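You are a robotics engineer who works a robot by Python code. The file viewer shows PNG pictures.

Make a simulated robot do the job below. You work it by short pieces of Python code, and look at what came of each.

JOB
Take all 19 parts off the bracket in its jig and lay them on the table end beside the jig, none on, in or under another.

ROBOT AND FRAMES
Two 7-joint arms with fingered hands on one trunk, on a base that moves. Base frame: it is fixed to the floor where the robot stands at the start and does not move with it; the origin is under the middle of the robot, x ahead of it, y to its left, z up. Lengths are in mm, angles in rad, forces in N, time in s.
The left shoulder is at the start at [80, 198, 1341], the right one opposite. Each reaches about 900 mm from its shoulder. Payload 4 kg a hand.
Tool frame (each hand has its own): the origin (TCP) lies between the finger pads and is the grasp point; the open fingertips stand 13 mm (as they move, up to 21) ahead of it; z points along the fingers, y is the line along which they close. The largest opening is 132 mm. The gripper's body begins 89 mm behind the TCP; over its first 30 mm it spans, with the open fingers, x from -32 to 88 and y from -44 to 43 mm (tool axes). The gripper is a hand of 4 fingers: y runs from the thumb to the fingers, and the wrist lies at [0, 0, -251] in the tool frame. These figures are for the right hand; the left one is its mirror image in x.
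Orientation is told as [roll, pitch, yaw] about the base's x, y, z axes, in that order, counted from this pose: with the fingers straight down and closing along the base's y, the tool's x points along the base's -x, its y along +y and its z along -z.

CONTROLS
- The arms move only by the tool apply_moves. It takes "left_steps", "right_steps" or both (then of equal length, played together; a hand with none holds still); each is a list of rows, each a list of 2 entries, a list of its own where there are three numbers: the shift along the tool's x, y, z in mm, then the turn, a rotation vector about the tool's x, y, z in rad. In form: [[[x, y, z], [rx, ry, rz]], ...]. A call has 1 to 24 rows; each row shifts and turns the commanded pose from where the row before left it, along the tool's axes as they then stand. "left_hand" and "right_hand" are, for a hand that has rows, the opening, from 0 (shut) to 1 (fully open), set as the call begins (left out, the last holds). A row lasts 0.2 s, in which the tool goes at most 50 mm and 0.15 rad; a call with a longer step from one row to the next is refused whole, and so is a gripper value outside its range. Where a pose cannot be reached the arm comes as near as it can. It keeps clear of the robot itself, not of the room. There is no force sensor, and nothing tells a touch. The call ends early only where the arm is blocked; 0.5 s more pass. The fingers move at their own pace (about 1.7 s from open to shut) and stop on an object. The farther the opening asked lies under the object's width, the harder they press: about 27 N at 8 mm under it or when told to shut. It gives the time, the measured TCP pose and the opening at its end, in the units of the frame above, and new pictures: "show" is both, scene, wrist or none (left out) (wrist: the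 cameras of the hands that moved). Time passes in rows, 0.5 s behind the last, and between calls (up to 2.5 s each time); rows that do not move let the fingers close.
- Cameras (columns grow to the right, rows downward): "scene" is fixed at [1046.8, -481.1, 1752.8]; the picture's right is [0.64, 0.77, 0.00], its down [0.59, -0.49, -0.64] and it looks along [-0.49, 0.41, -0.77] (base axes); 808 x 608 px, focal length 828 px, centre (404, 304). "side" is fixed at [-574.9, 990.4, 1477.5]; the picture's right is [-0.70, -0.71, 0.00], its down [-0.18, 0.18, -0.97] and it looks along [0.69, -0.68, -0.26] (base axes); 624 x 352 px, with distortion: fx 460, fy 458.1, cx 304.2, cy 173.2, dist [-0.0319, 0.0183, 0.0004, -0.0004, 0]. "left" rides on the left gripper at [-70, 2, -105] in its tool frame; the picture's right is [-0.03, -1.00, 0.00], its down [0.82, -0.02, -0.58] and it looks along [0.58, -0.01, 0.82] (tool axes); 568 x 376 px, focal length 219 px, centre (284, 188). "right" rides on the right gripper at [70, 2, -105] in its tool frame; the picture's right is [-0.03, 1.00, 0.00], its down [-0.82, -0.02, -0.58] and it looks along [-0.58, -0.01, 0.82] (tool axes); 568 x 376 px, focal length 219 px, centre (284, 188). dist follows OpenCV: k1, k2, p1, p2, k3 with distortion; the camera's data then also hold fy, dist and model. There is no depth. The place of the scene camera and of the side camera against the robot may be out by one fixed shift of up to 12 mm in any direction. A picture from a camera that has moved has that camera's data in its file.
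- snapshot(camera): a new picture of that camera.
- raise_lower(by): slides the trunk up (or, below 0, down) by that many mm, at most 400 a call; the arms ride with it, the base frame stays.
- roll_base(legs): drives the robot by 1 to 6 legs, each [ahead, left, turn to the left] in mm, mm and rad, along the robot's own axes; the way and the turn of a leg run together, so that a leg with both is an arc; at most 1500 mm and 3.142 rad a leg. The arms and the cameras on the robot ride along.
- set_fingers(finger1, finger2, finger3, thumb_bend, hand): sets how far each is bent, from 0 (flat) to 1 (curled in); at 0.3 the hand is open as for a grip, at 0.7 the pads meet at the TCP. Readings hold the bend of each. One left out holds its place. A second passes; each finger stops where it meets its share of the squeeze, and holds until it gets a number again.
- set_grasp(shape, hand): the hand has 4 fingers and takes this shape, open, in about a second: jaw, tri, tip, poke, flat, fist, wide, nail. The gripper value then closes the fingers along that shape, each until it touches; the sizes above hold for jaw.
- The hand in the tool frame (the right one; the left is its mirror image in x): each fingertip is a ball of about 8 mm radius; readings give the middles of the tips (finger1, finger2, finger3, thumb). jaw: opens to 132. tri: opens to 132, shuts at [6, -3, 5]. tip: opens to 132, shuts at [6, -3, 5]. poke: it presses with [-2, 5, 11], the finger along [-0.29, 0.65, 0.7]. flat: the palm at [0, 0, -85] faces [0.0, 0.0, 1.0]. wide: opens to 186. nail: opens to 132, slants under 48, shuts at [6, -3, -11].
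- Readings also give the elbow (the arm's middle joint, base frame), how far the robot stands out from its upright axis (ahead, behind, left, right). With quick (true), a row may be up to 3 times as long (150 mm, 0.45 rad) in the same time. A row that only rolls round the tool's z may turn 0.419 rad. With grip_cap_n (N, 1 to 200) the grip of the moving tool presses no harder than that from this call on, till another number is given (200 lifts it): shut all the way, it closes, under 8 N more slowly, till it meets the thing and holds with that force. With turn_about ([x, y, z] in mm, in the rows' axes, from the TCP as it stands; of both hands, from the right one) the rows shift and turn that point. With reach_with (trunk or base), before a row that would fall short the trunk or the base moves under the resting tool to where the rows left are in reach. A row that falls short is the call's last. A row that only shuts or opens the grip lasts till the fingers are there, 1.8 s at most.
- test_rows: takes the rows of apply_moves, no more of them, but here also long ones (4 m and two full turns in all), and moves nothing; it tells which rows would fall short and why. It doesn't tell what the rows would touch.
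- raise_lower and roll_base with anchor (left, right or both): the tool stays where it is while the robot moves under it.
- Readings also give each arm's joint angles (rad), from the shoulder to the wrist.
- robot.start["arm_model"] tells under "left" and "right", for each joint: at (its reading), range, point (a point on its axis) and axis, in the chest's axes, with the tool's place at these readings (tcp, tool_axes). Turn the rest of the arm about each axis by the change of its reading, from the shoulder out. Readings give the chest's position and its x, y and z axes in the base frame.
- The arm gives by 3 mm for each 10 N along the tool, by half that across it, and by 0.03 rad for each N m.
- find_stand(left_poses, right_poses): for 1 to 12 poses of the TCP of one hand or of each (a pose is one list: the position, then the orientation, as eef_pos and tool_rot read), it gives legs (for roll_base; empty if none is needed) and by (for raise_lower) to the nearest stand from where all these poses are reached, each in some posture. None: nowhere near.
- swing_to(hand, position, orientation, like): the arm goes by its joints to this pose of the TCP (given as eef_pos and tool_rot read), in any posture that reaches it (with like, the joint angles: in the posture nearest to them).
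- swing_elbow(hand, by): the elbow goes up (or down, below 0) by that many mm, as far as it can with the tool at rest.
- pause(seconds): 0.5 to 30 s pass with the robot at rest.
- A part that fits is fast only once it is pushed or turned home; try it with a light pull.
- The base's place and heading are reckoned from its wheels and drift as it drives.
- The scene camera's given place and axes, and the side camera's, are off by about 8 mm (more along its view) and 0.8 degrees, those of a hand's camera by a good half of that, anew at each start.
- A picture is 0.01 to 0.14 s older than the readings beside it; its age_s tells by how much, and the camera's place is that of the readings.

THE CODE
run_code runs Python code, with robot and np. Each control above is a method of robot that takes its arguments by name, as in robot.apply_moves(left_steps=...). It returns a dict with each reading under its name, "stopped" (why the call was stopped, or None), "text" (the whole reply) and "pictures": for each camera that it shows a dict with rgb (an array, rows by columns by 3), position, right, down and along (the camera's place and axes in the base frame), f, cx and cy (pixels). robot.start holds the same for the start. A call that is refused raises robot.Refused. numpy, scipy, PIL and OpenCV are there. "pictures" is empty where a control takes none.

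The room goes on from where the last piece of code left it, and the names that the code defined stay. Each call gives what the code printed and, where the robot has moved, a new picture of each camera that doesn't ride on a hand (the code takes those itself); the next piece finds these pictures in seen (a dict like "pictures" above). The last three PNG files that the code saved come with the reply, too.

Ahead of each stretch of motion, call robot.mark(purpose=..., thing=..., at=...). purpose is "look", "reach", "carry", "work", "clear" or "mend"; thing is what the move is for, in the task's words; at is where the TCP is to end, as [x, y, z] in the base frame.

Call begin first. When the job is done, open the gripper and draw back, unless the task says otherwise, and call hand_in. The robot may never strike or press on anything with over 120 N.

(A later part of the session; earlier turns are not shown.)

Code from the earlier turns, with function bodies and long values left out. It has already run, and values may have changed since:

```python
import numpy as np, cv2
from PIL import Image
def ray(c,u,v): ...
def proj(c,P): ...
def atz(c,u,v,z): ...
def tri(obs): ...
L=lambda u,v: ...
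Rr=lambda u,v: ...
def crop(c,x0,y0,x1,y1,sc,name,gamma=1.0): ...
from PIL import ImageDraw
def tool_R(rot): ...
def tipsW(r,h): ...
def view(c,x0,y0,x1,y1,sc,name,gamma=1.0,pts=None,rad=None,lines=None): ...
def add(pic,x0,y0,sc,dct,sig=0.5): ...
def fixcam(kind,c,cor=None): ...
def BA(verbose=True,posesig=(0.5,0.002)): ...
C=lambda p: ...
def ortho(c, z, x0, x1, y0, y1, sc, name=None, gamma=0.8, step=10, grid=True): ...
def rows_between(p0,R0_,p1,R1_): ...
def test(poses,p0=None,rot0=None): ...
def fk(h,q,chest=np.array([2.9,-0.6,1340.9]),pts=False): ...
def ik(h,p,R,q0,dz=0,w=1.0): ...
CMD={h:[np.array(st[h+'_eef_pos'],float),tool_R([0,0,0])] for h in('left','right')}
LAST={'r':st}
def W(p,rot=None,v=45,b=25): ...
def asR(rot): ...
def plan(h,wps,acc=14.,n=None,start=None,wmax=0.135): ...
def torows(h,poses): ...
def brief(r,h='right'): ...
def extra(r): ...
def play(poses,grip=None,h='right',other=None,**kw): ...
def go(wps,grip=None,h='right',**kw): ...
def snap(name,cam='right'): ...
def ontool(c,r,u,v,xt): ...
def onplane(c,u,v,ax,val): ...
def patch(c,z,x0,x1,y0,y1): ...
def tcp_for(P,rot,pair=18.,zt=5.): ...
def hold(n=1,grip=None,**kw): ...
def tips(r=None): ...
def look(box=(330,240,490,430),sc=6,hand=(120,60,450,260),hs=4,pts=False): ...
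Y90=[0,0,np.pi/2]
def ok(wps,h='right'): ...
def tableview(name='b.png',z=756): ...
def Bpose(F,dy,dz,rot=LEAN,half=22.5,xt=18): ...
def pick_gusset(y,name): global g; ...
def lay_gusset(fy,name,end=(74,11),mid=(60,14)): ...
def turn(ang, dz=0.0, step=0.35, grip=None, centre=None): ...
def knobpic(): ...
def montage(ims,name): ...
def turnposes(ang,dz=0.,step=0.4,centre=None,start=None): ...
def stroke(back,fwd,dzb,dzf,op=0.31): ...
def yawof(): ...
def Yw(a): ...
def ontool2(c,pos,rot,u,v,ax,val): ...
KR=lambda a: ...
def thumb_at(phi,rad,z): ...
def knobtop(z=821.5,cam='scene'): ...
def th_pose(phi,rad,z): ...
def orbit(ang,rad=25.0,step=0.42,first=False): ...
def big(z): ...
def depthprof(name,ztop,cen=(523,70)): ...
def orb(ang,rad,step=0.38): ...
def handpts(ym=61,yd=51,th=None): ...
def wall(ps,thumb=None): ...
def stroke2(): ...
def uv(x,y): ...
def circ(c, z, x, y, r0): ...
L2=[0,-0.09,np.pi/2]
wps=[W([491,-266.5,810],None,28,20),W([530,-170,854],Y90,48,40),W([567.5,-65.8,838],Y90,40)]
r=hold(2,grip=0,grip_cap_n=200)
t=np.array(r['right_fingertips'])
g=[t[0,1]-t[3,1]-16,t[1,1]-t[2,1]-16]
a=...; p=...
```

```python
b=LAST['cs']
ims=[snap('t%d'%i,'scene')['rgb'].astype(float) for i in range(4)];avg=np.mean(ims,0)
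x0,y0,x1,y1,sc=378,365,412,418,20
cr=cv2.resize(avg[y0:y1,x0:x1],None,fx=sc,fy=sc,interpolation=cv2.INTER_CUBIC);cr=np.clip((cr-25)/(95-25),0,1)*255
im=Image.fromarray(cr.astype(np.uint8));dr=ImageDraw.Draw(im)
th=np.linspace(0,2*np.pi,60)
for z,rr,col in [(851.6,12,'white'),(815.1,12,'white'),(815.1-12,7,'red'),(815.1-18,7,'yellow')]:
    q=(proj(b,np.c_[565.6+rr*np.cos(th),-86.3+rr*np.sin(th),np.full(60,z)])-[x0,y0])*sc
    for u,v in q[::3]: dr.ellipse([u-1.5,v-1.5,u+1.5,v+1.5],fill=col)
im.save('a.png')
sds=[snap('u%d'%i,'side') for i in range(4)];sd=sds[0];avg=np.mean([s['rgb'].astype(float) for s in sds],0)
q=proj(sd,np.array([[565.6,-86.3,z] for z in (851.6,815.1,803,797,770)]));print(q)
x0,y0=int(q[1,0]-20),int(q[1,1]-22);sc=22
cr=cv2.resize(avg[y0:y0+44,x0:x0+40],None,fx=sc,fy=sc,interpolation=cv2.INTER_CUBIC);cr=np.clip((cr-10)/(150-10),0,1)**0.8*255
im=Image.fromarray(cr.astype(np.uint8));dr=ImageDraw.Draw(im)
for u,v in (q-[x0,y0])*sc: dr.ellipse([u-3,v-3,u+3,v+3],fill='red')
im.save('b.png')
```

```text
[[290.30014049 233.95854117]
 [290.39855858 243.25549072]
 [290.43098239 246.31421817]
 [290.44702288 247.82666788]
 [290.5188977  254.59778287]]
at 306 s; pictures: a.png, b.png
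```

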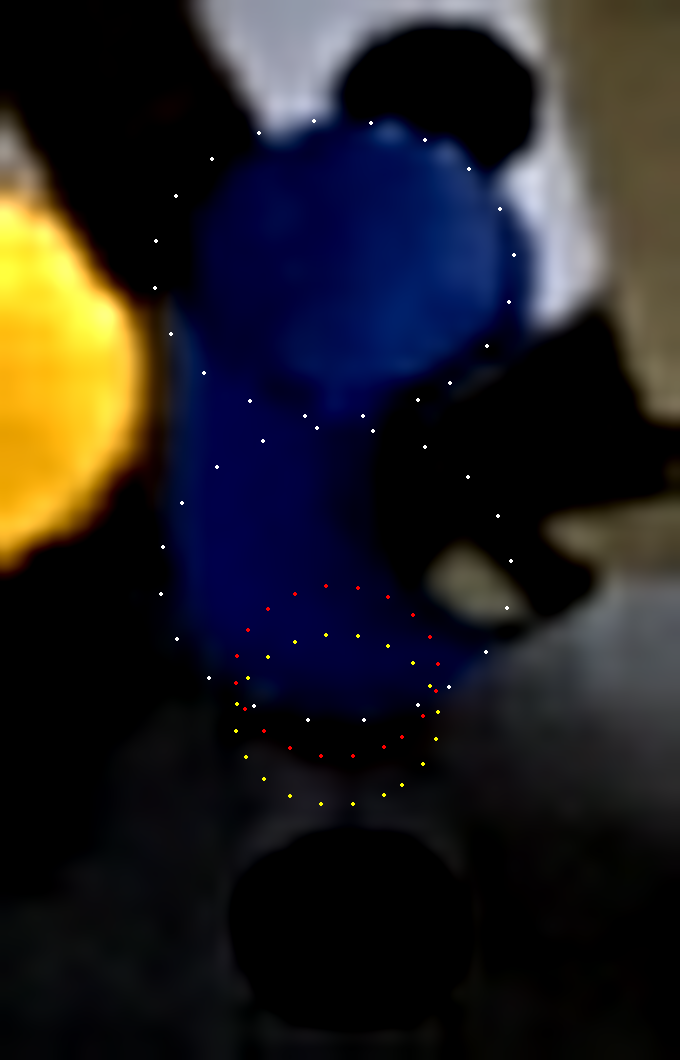

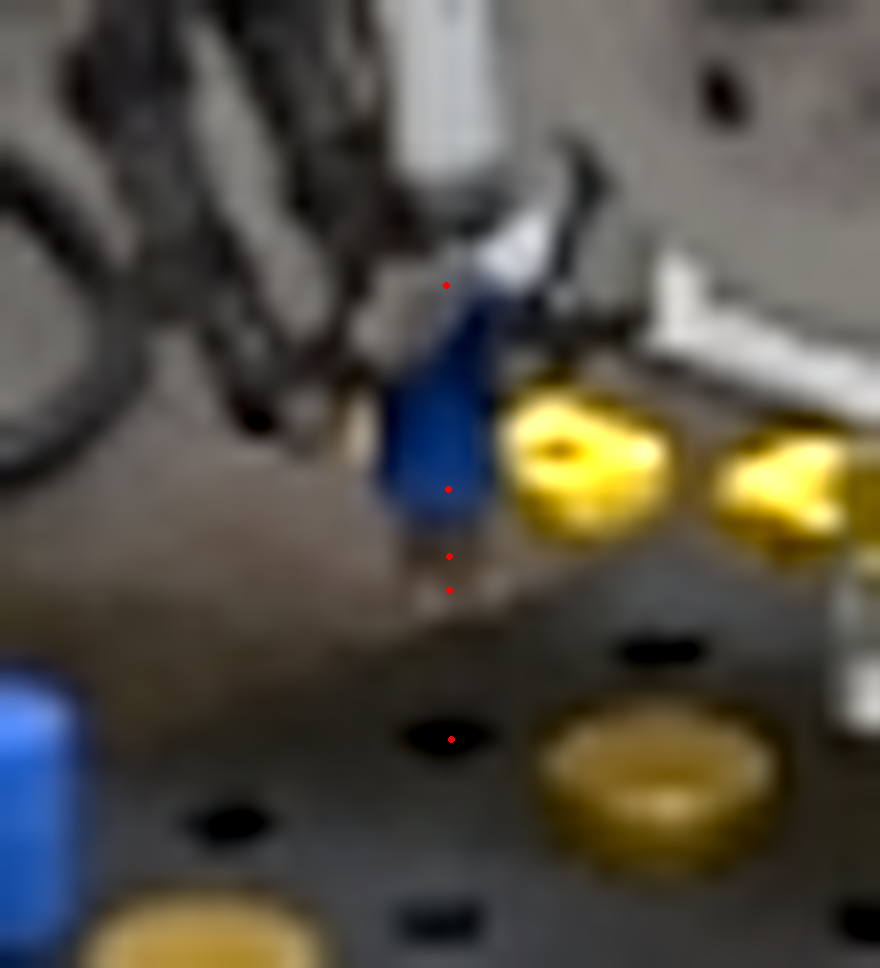

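```python
wps=[W([556,-200,856],Y90,45,50),W([542,-324,835],Y90,45,16),W([542,-326,806],Y90,22,0),W([542,-326,794],Y90,5)]
assert ok(wps)
robot.mark(purpose='carry',thing='right stop',at=[542,-326,794])
r=go(wps);tips()
a,b=look(box=(190,460,280,540),sc=11)
q=proj(b,np.array([[541,-347,750.5]]));print(q)
```

```text
every row is in reach
t 308.4 pos [540.1, -328.7, 797.4] err [-1.9 -2.7  3.4] [-0.002 -0.001 -0.004] w 13.9 stop None
tips [[18.9, 16.6, 4.5], [-17.8, 3.9, 3.8], [-17.9, -4.5, 2.7], [17.3, -16.2, 4.3]] bend [0.65, 0.72, 0.72, 0.64]
 world [[523.4, -347.5, 792.9], [536.3, -310.9, 793.6], [544.7, -310.8, 794.7], [556.2, -346.1, 793.2]]
pic 101
[229.52027006 516.46006324]
at 308 s; pictures: scene, side, a.png, b.png
```

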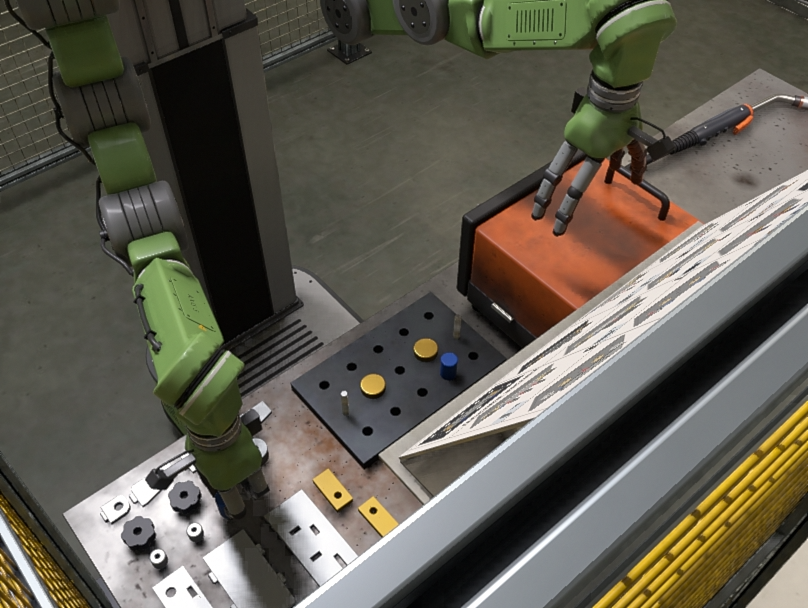

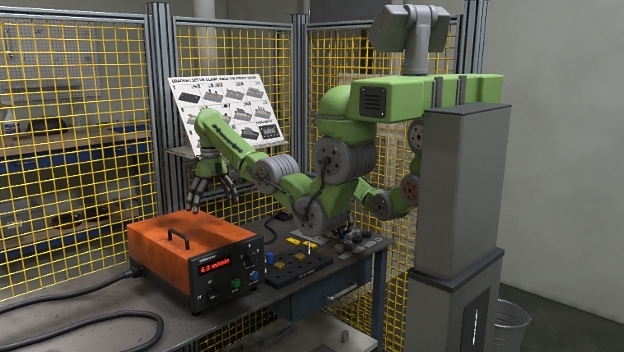

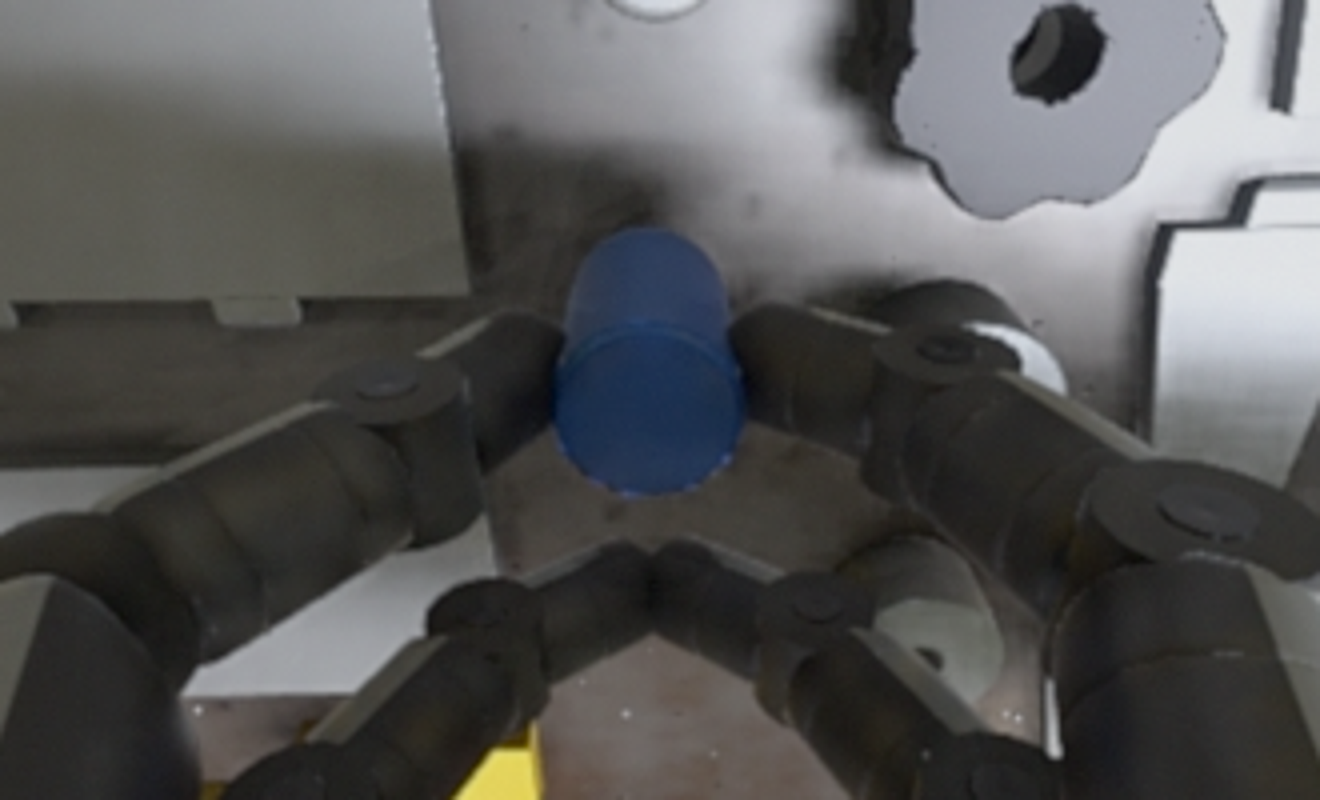

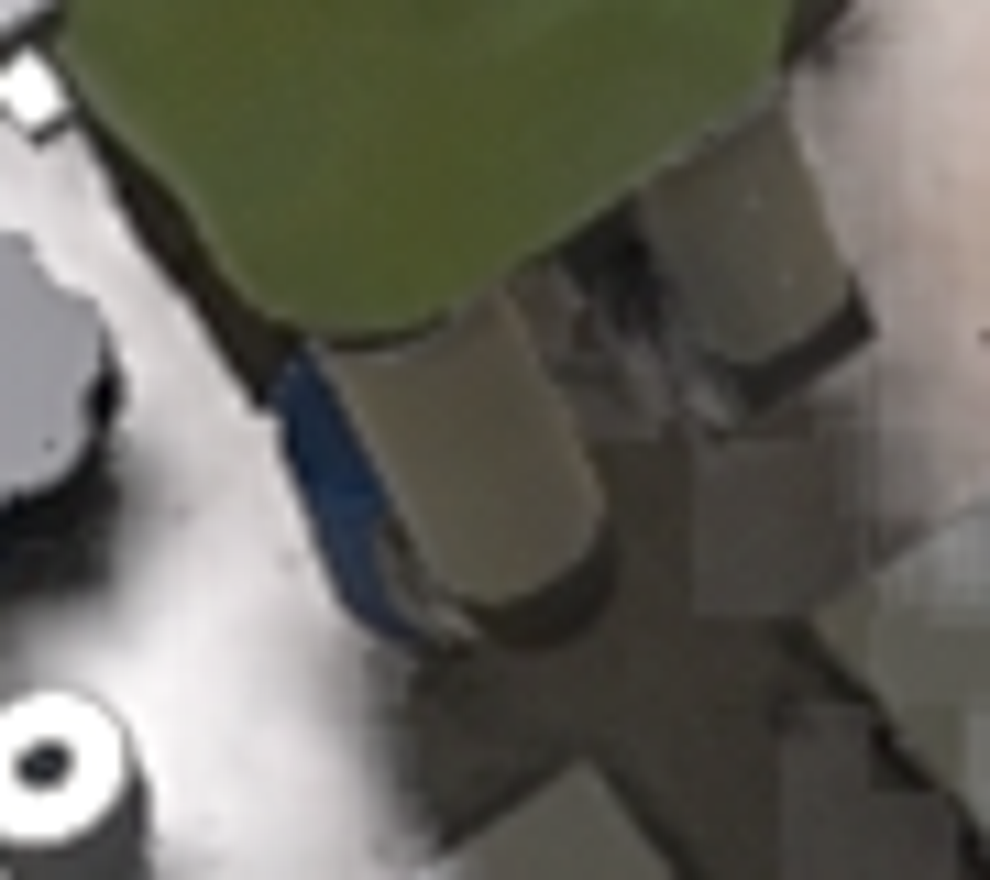

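```python
robot.mark(purpose='clear',thing='right stop',at=[542,-326,830])
hold(1,grip=0.28)
a,b=look(box=(190,460,280,540),sc=11);view(a,120,60,450,260,3,'c.png',0.75)
c=circ(a,801,539,-347,12);print(c)
assert abs(c[0]-538)<4 and abs(c[1]+347)<4
wps=[W([542,-326,834],None,22,14),W([556,-150,856],Y90,48,50),W([567,34,838],Y90,48)]
w=wall(plan('right',wps));print(w.max())
if ok(wps):
    robot.mark(purpose='reach',thing='left stop',at=[567,34,838])
    go(wps)
    a,b=look(box=None,pts=True);tips()
    tableview('b.png');print(circ(a,806.5,564,14,12))
```

```text
t 310.5 pos [539.1, -328.0, 796.1] err [-2.9 -2.   2.1] [-0.002  0.001 -0.004] w 37.5 stop None
pic 102
[ 538.6 -346.    12. ]
87.0
every row is in reach
t 313.9 pos [566.2, 33.7, 840.1] err [-0.8 -0.3  2.1] [-0.002  0.001 -0.006] w 37.5 stop None
pic 103
tips [[18.4, 26.7, 5.1], [-17.9, 25.9, 4.8], [-17.9, -26.2, 4.7], [18.4, -25.9, 5.4]] bend [0.59, 0.59, 0.59, 0.59]
 world [[539.4, 15.4, 835.1], [540.4, 51.7, 835.3], [592.5, 51.4, 835.3], [592.0, 15.1, 834.7]]
[562.5  15.   12. ]
at 314 s; pictures: scene, side, c.png, a.png, b.png
```

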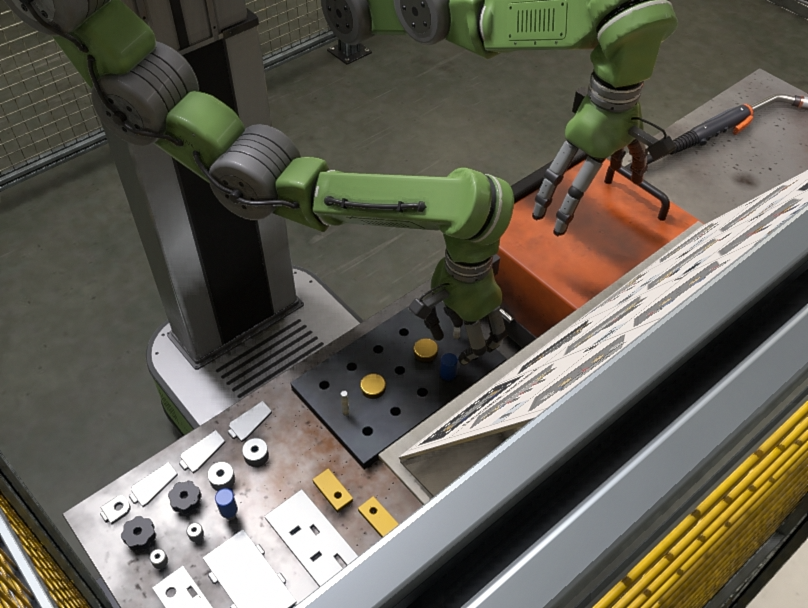

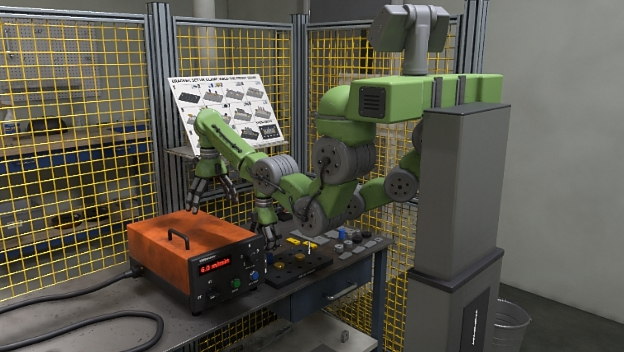

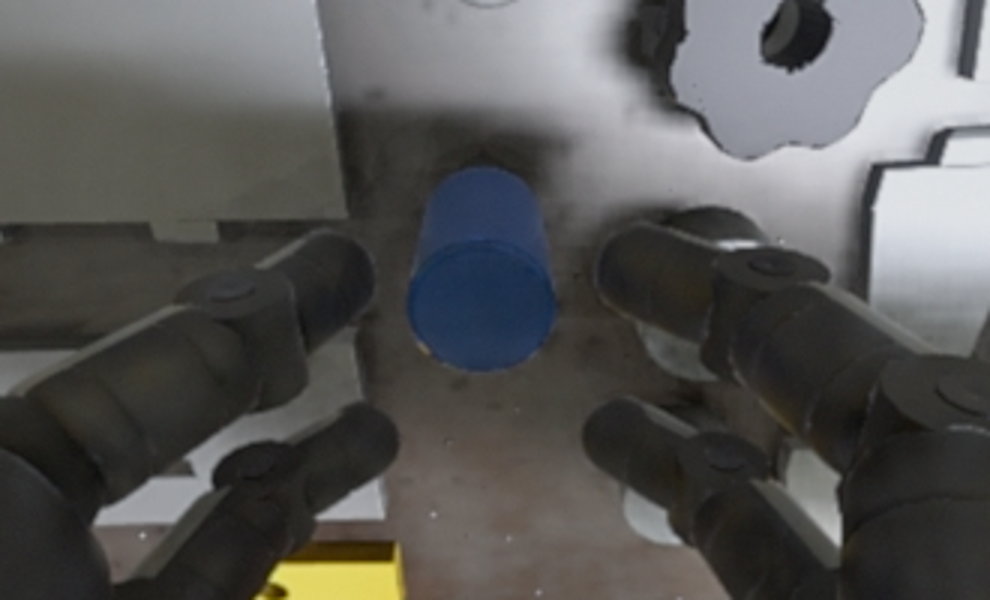

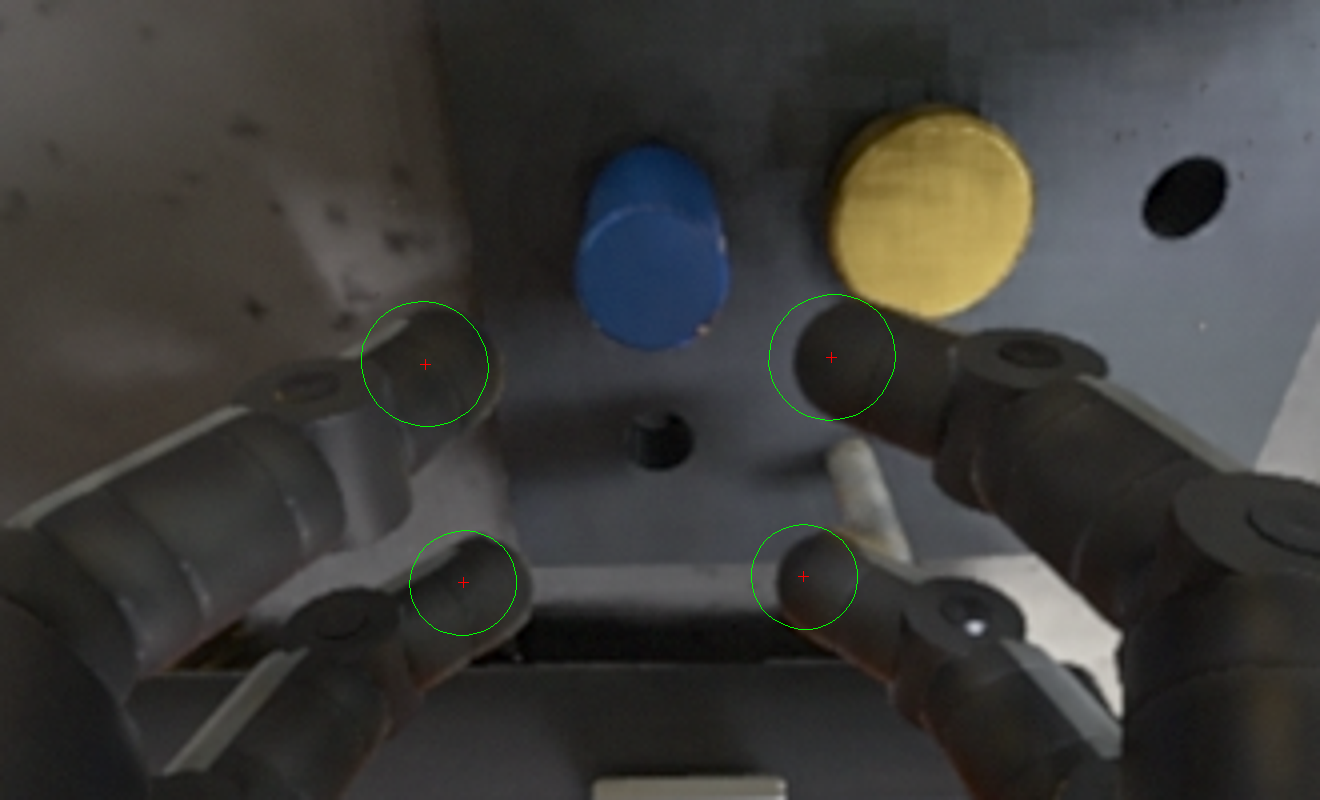

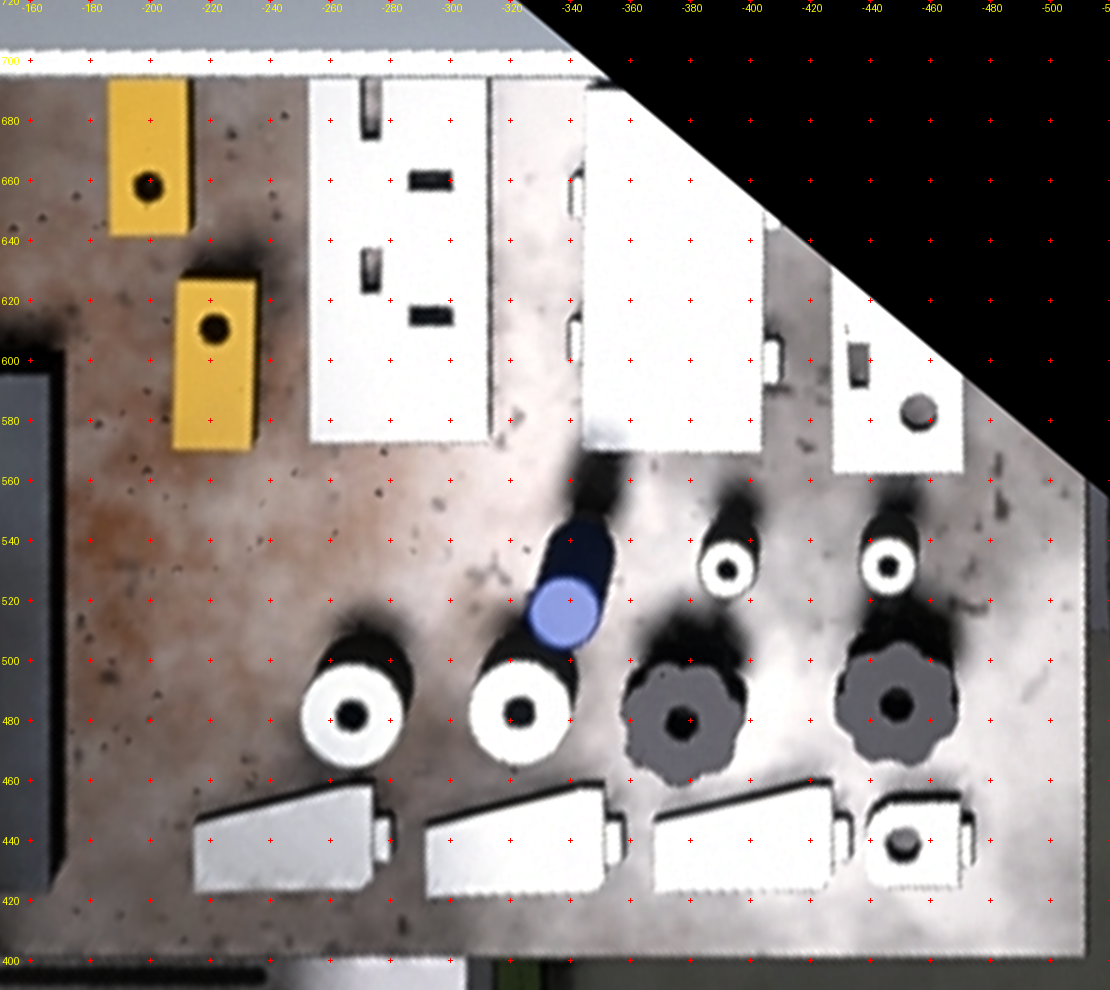

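```python
robot.mark(purpose='reach',thing='left stop',at=[566.6,33.4,800.5])
go([W([566.6,33.4,810],Y90,16,0),W([566.6,33.4,800.5],Y90,8)])
r=hold(2,grip=0);tips();zg=r['right_eef_pos'][2]
t=np.array(r['right_fingertips']);g=[t[0,1]-t[3,1]-16,t[1,1]-t[2,1]-16];print('gaps',g)
a,b=look(box=(400,300,520,410),sc=8)
if 14<g[0]<25:
    p=CMD['right'][0].copy()
    robot.mark(purpose='carry',thing='left stop',at=[542,-266,794.5])
    go([W(p+[0,0,12],None,4,0),W(p+[0,0,42],None,12)]);tips()
    view(a,120,60,450,260,3,'c.png',0.75)
    a,b=look(box=(400,300,520,410),sc=8)
```

```text
t 315.1 pos [565.5, 31.7, 802.5] err [-1.1 -1.7  2. ] [-0.002  0.003 -0.004] w 37.5 stop None
t 316.6 pos [566.0, 31.7, 802.7] err [-0.6 -1.7  2.2] [-0.002  0.001 -0.004] w 15.8 stop None
tips [[17.9, 19.9, 5.2], [-18.2, 10.5, 5.9], [-18.1, -10.0, 6.0], [18.1, -19.5, 5.0]] bend [0.63, 0.68, 0.69, 0.63]
 world [[546.0, 13.9, 797.6], [555.6, 49.9, 796.8], [576.1, 49.7, 796.7], [585.4, 13.5, 797.7]]
gaps [np.float64(23.4), np.float64(4.5)]
pic 104
t 318.4 pos [564.1, 31.9, 844.0] err [-2.5 -1.5  1.5] [-0.002  0.001 -0.004] w 12.4 stop None
tips [[17.5, 16.1, 3.2], [-17.5, 5.3, 5.3], [-18.2, -3.6, 4.7], [18.1, -15.8, 4.0]] bend [0.65, 0.71, 0.71, 0.64]
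 world [[547.9, 14.5, 840.9], [558.9, 49.4, 838.7], [567.8, 50.1, 839.3], [579.8, 13.7, 840.0]]
pic 105
at 318 s; pictures: scene, side, c.png, a.png, b.png
```

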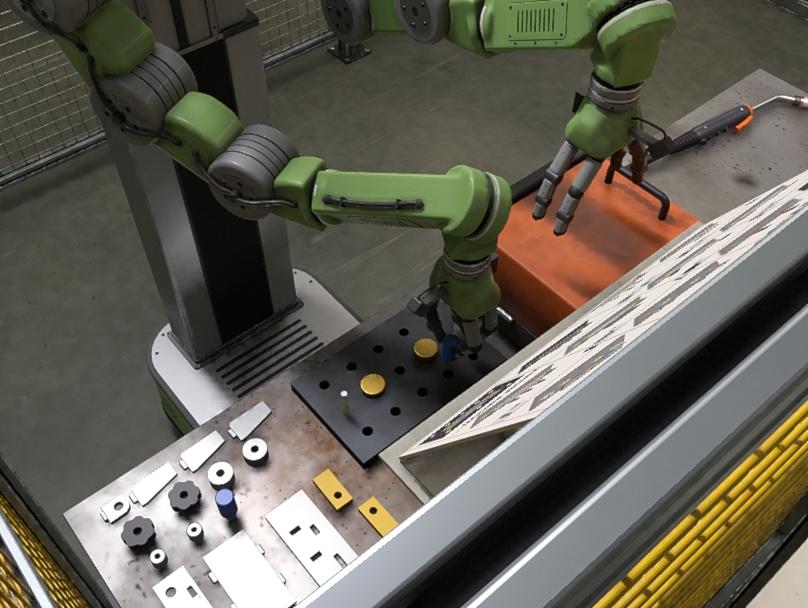

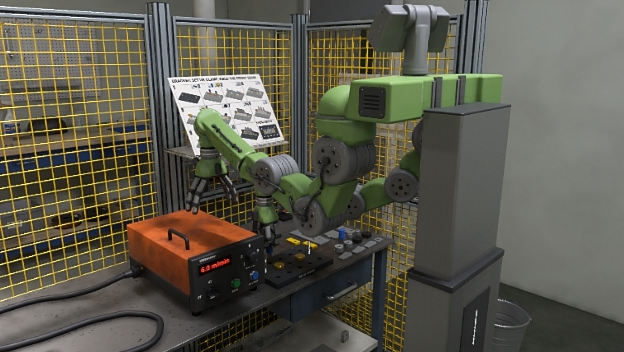

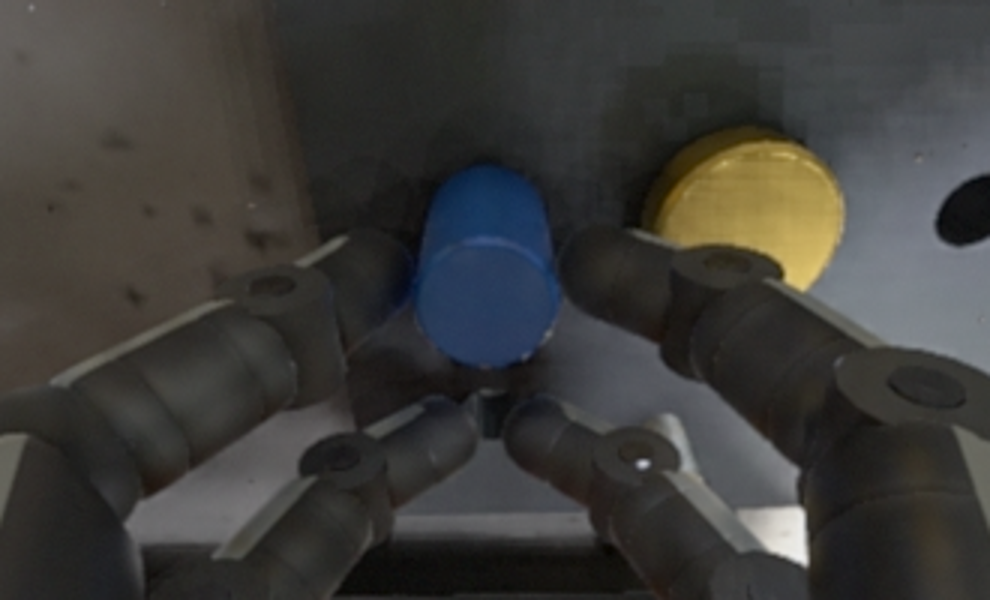

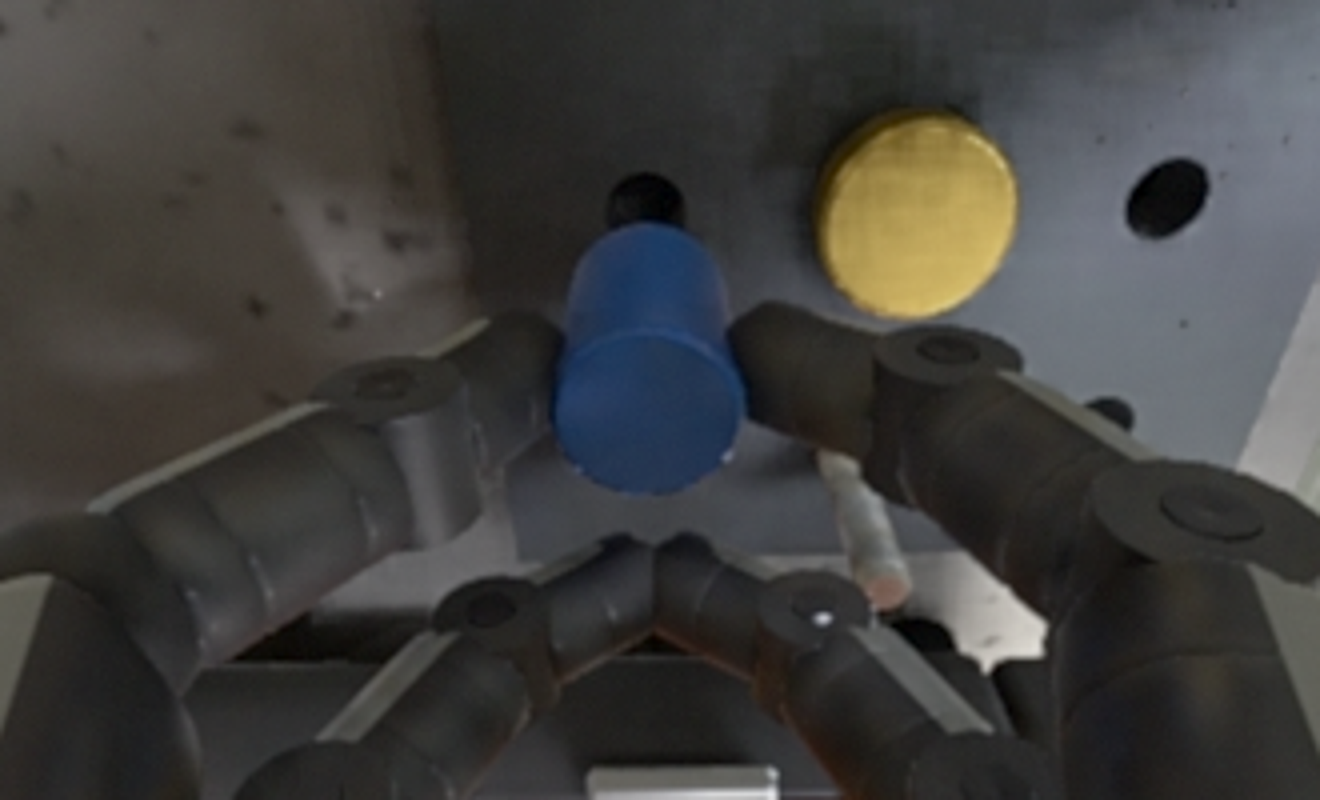

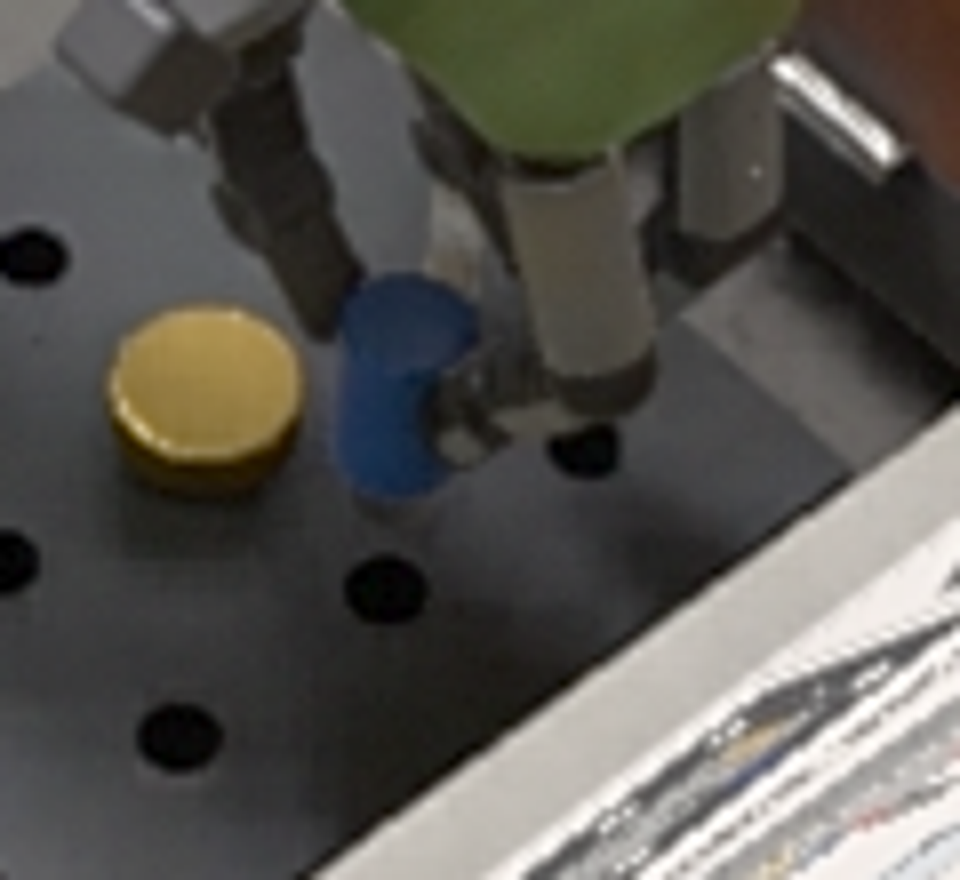

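```python
wps=[W([560,-150,856],Y90,48,50),W([542,-263,835],Y90,45,16),W([542,-265.5,806],Y90,22,0),W([542,-265.5,794.3],Y90,5)]
assert ok(wps)
robot.mark(purpose='carry',thing='left stop',at=[542,-265.5,794.3])
r=go(wps);tips()
assert r['right_eef_pos'][2]<799
robot.mark(purpose='clear',thing='left stop',at=[542,-265.5,830])
hold(1,grip=0.27)
a,b=look(box=None);view(a,120,60,450,260,3,'c.png',0.75)
c=circ(a,801,539,-286,12);print(c)
assert abs(c[0]-538)<4 and abs(c[1]+286)<4
wps=[W([542,-265.5,834],None,22,14),W([528,-165,858],Y90,48,40),W([517.5,-84,836],Y90,40)]
if ok(wps):
    robot.mark(purpose='reach',thing='right rest',at=[517.5,-84,836])
    go(wps)
    a,b=look(box=None,pts=True);tips()
    tableview('b.png');print(circ(a,782,514,-86,17.5))
```

```text
every row is in reach
t 321.3 pos [541.4, -269.5, 797.8] err [-0.6 -4.   3.5] [-0.002  0.001 -0.004] w 12.5 stop None
tips [[17.5, 16.1, 3.2], [-17.5, 5.3, 5.3], [-18.2, -3.6, 4.7], [18.1, -15.8, 4.0]] bend [0.65, 0.71, 0.71, 0.64]
 world [[525.2, -286.9, 794.7], [536.2, -252.0, 792.5], [545.1, -251.3, 793.1], [557.1, -287.7, 793.8]]
t 323.4 pos [540.8, -267.2, 796.3] err [-1.2 -1.7  2. ] [-0.002  0.001 -0.004] w 36.8 stop None
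pic 106
[ 538.4 -284.8   12.1]
every row is in reach
t 325.6 pos [516.5, -85.9, 837.1] err [-1.  -1.9  1.1] [-0.003  0.001 -0.004] w 36.8 stop None
pic 107
tips [[18.0, 26.3, 5.2], [-18.3, 24.5, 4.4], [-18.0, -26.6, 4.9], [18.1, -25.8, 5.4]] bend [0.59, 0.6, 0.59, 0.59]
 world [[490.1, -103.8, 832.0], [492.1, -67.5, 832.7], [543.2, -68.0, 832.1], [542.2, -104.1, 831.7]]
[514.1 -85.7  18.1]
at 326 s; pictures: scene, side, c.png, a.png, b.png
```

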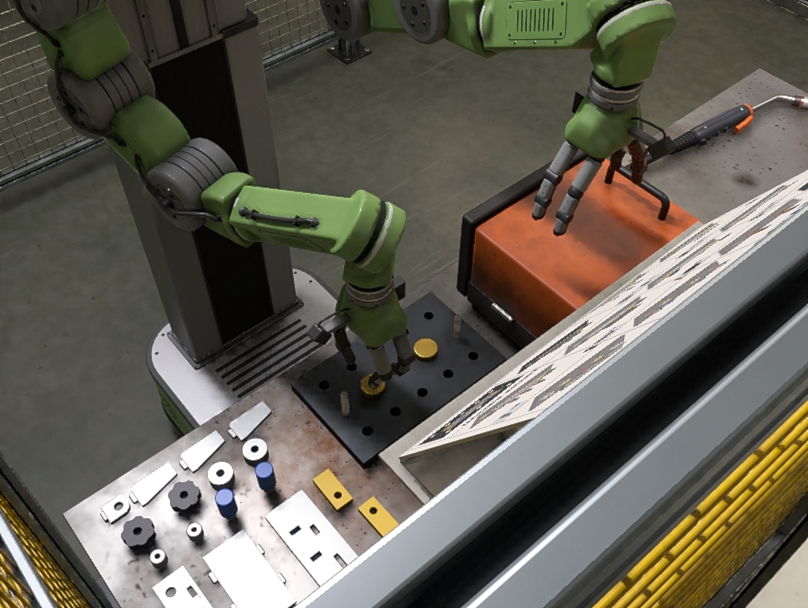

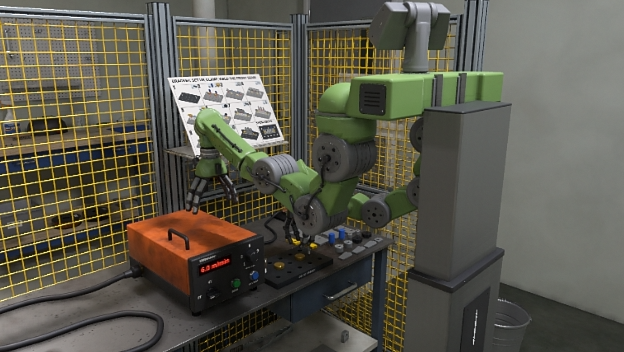

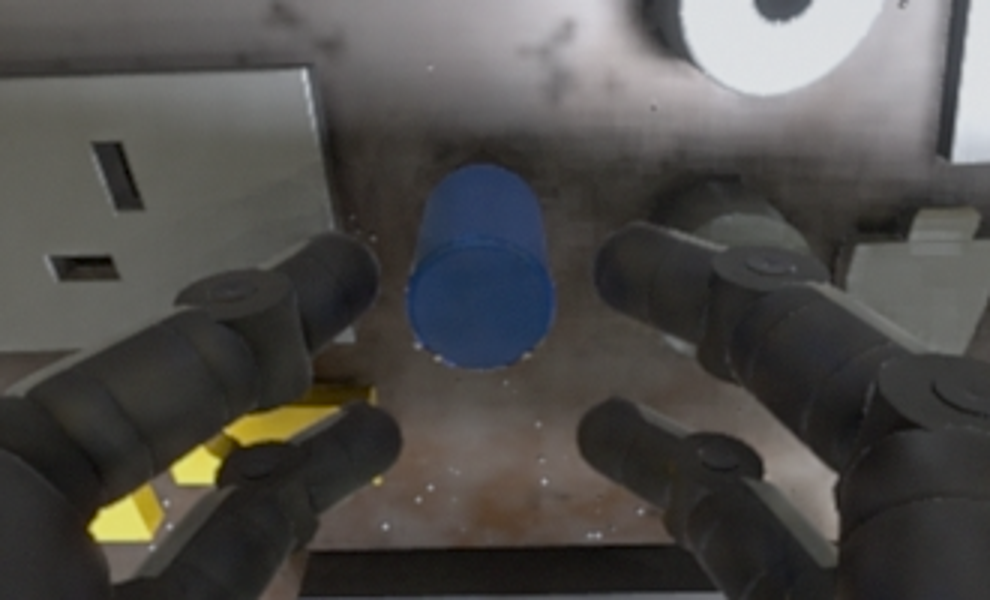

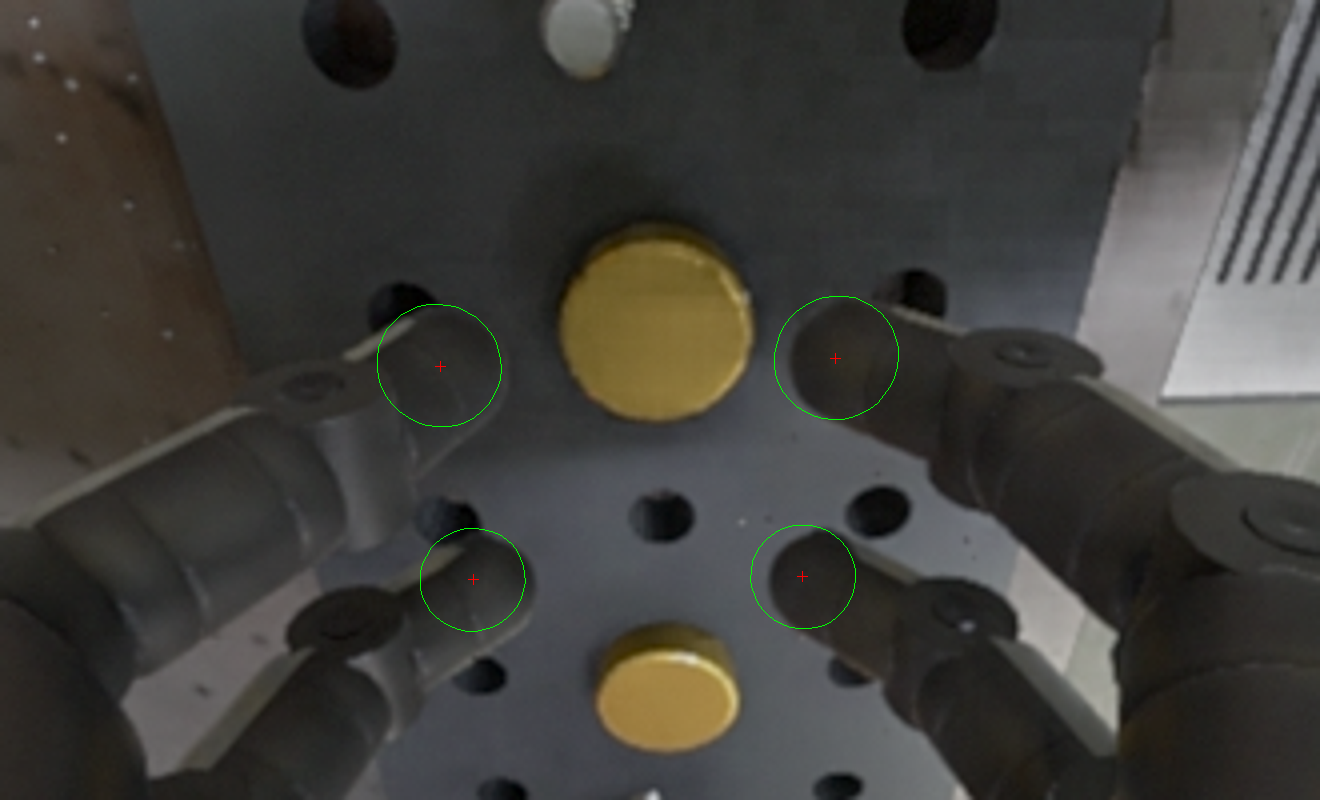

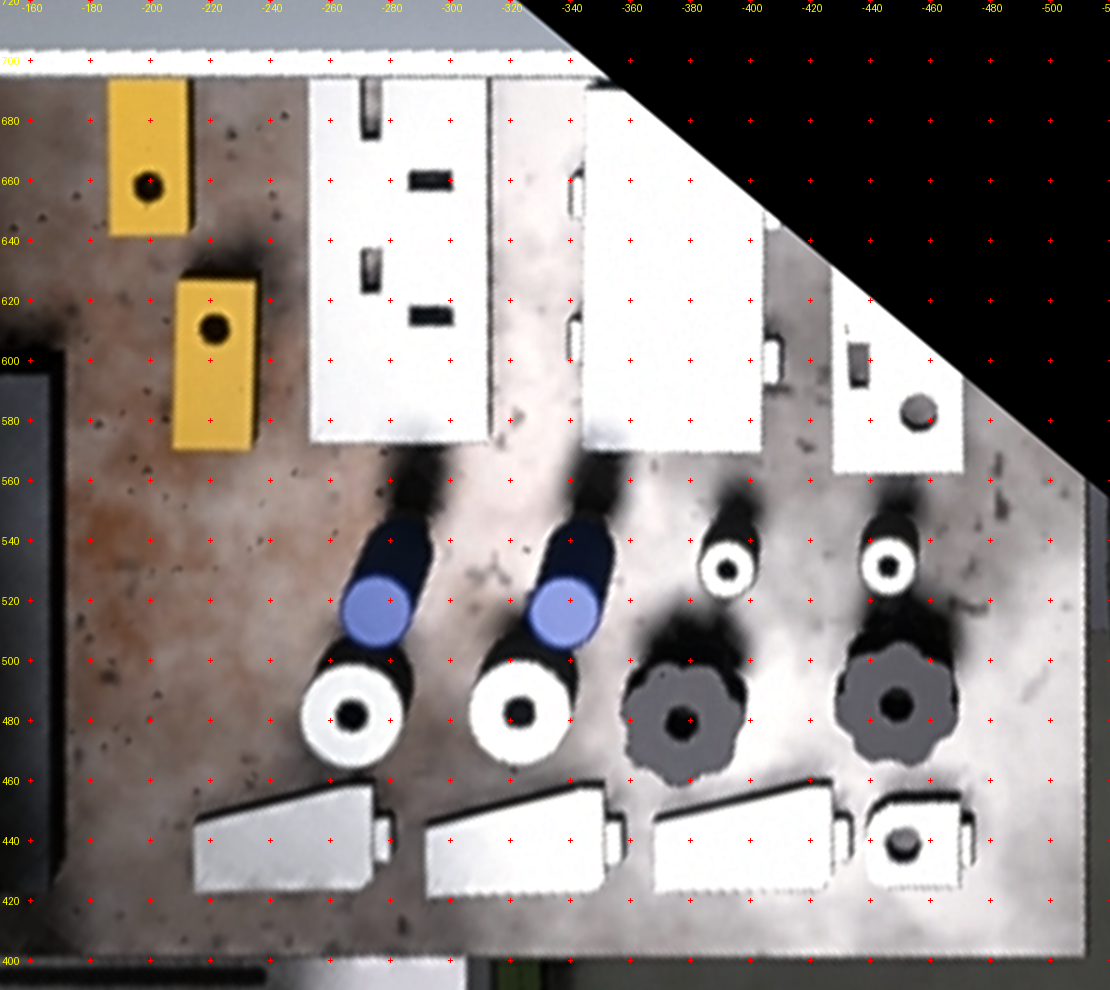

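```python
robot.mark(purpose='reach',thing='right rest',at=[517.2,-83.8,783.4])
go([W([517.2,-83.8,794],Y90,18,0),W([517.2,-83.8,783.4],Y90,7)])
r=hold(2,grip=0,grip_cap_n=16);tips();zg=r['right_eef_pos'][2]
t=np.array(r['right_fingertips']);g=[t[0,1]-t[3,1]-16,t[1,1]-t[2,1]-16];print('gaps',g)
a,b=look(box=(320,320,440,430),sc=8)
if 2<sum(g)<36 and max(g)<20:
    p=CMD['right'][0].copy()
    robot.mark(purpose='carry',thing='right rest',at=[543,-221.5,777])
    go([W(p+[0,0,12],None,4,0),W(p+[0,0,46],None,12)]);tips()
    view(a,120,60,450,260,3,'c.png',0.75)
    a,b=look(box=(320,320,440,430),sc=8)
    sd=snap('d109','side');view(sd,275,225,325,275,18,'b.png',0.6)
```

```text
t 327.1 pos [516.5, -86.1, 785.4] err [-0.7 -2.3  2. ] [-0.002  0.001 -0.004] w 36.8 stop None
t 329.5 pos [516.0, -84.5, 785.5] err [-1.2 -0.7  2.1] [ 0.     0.001 -0.004] w 15.3 stop None
tips [[17.8, 15.0, 5.7], [-18.1, 11.8, 3.4], [-17.5, -11.0, 3.8], [19.0, -13.5, 3.8]] bend [0.66, 0.68, 0.69, 0.65]
 world [[500.9, -102.2, 779.8], [504.3, -66.4, 782.1], [527.1, -67.0, 781.7], [529.4, -103.6, 781.7]]
gaps [np.float64(12.5), np.float64(6.800000000000001)]
pic 108
t 331.4 pos [515.1, -86.5, 833.0] err [-2.1 -2.7  3.6] [-0.002  0.001 -0.006] w 15.0 stop None
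tips [[17.8, 15.0, 5.7], [-18.0, 10.9, 4.1], [-17.5, -11.0, 3.8], [19.0, -13.5, 3.8]] bend [0.66, 0.69, 0.69, 0.65]
 world [[500.0, -104.2, 827.4], [504.3, -68.4, 828.9], [526.2, -69.1, 829.2], [528.5, -105.6, 829.2]]
pic 109
at 331 s; pictures: scene, side, c.png, a.png, b.png
```

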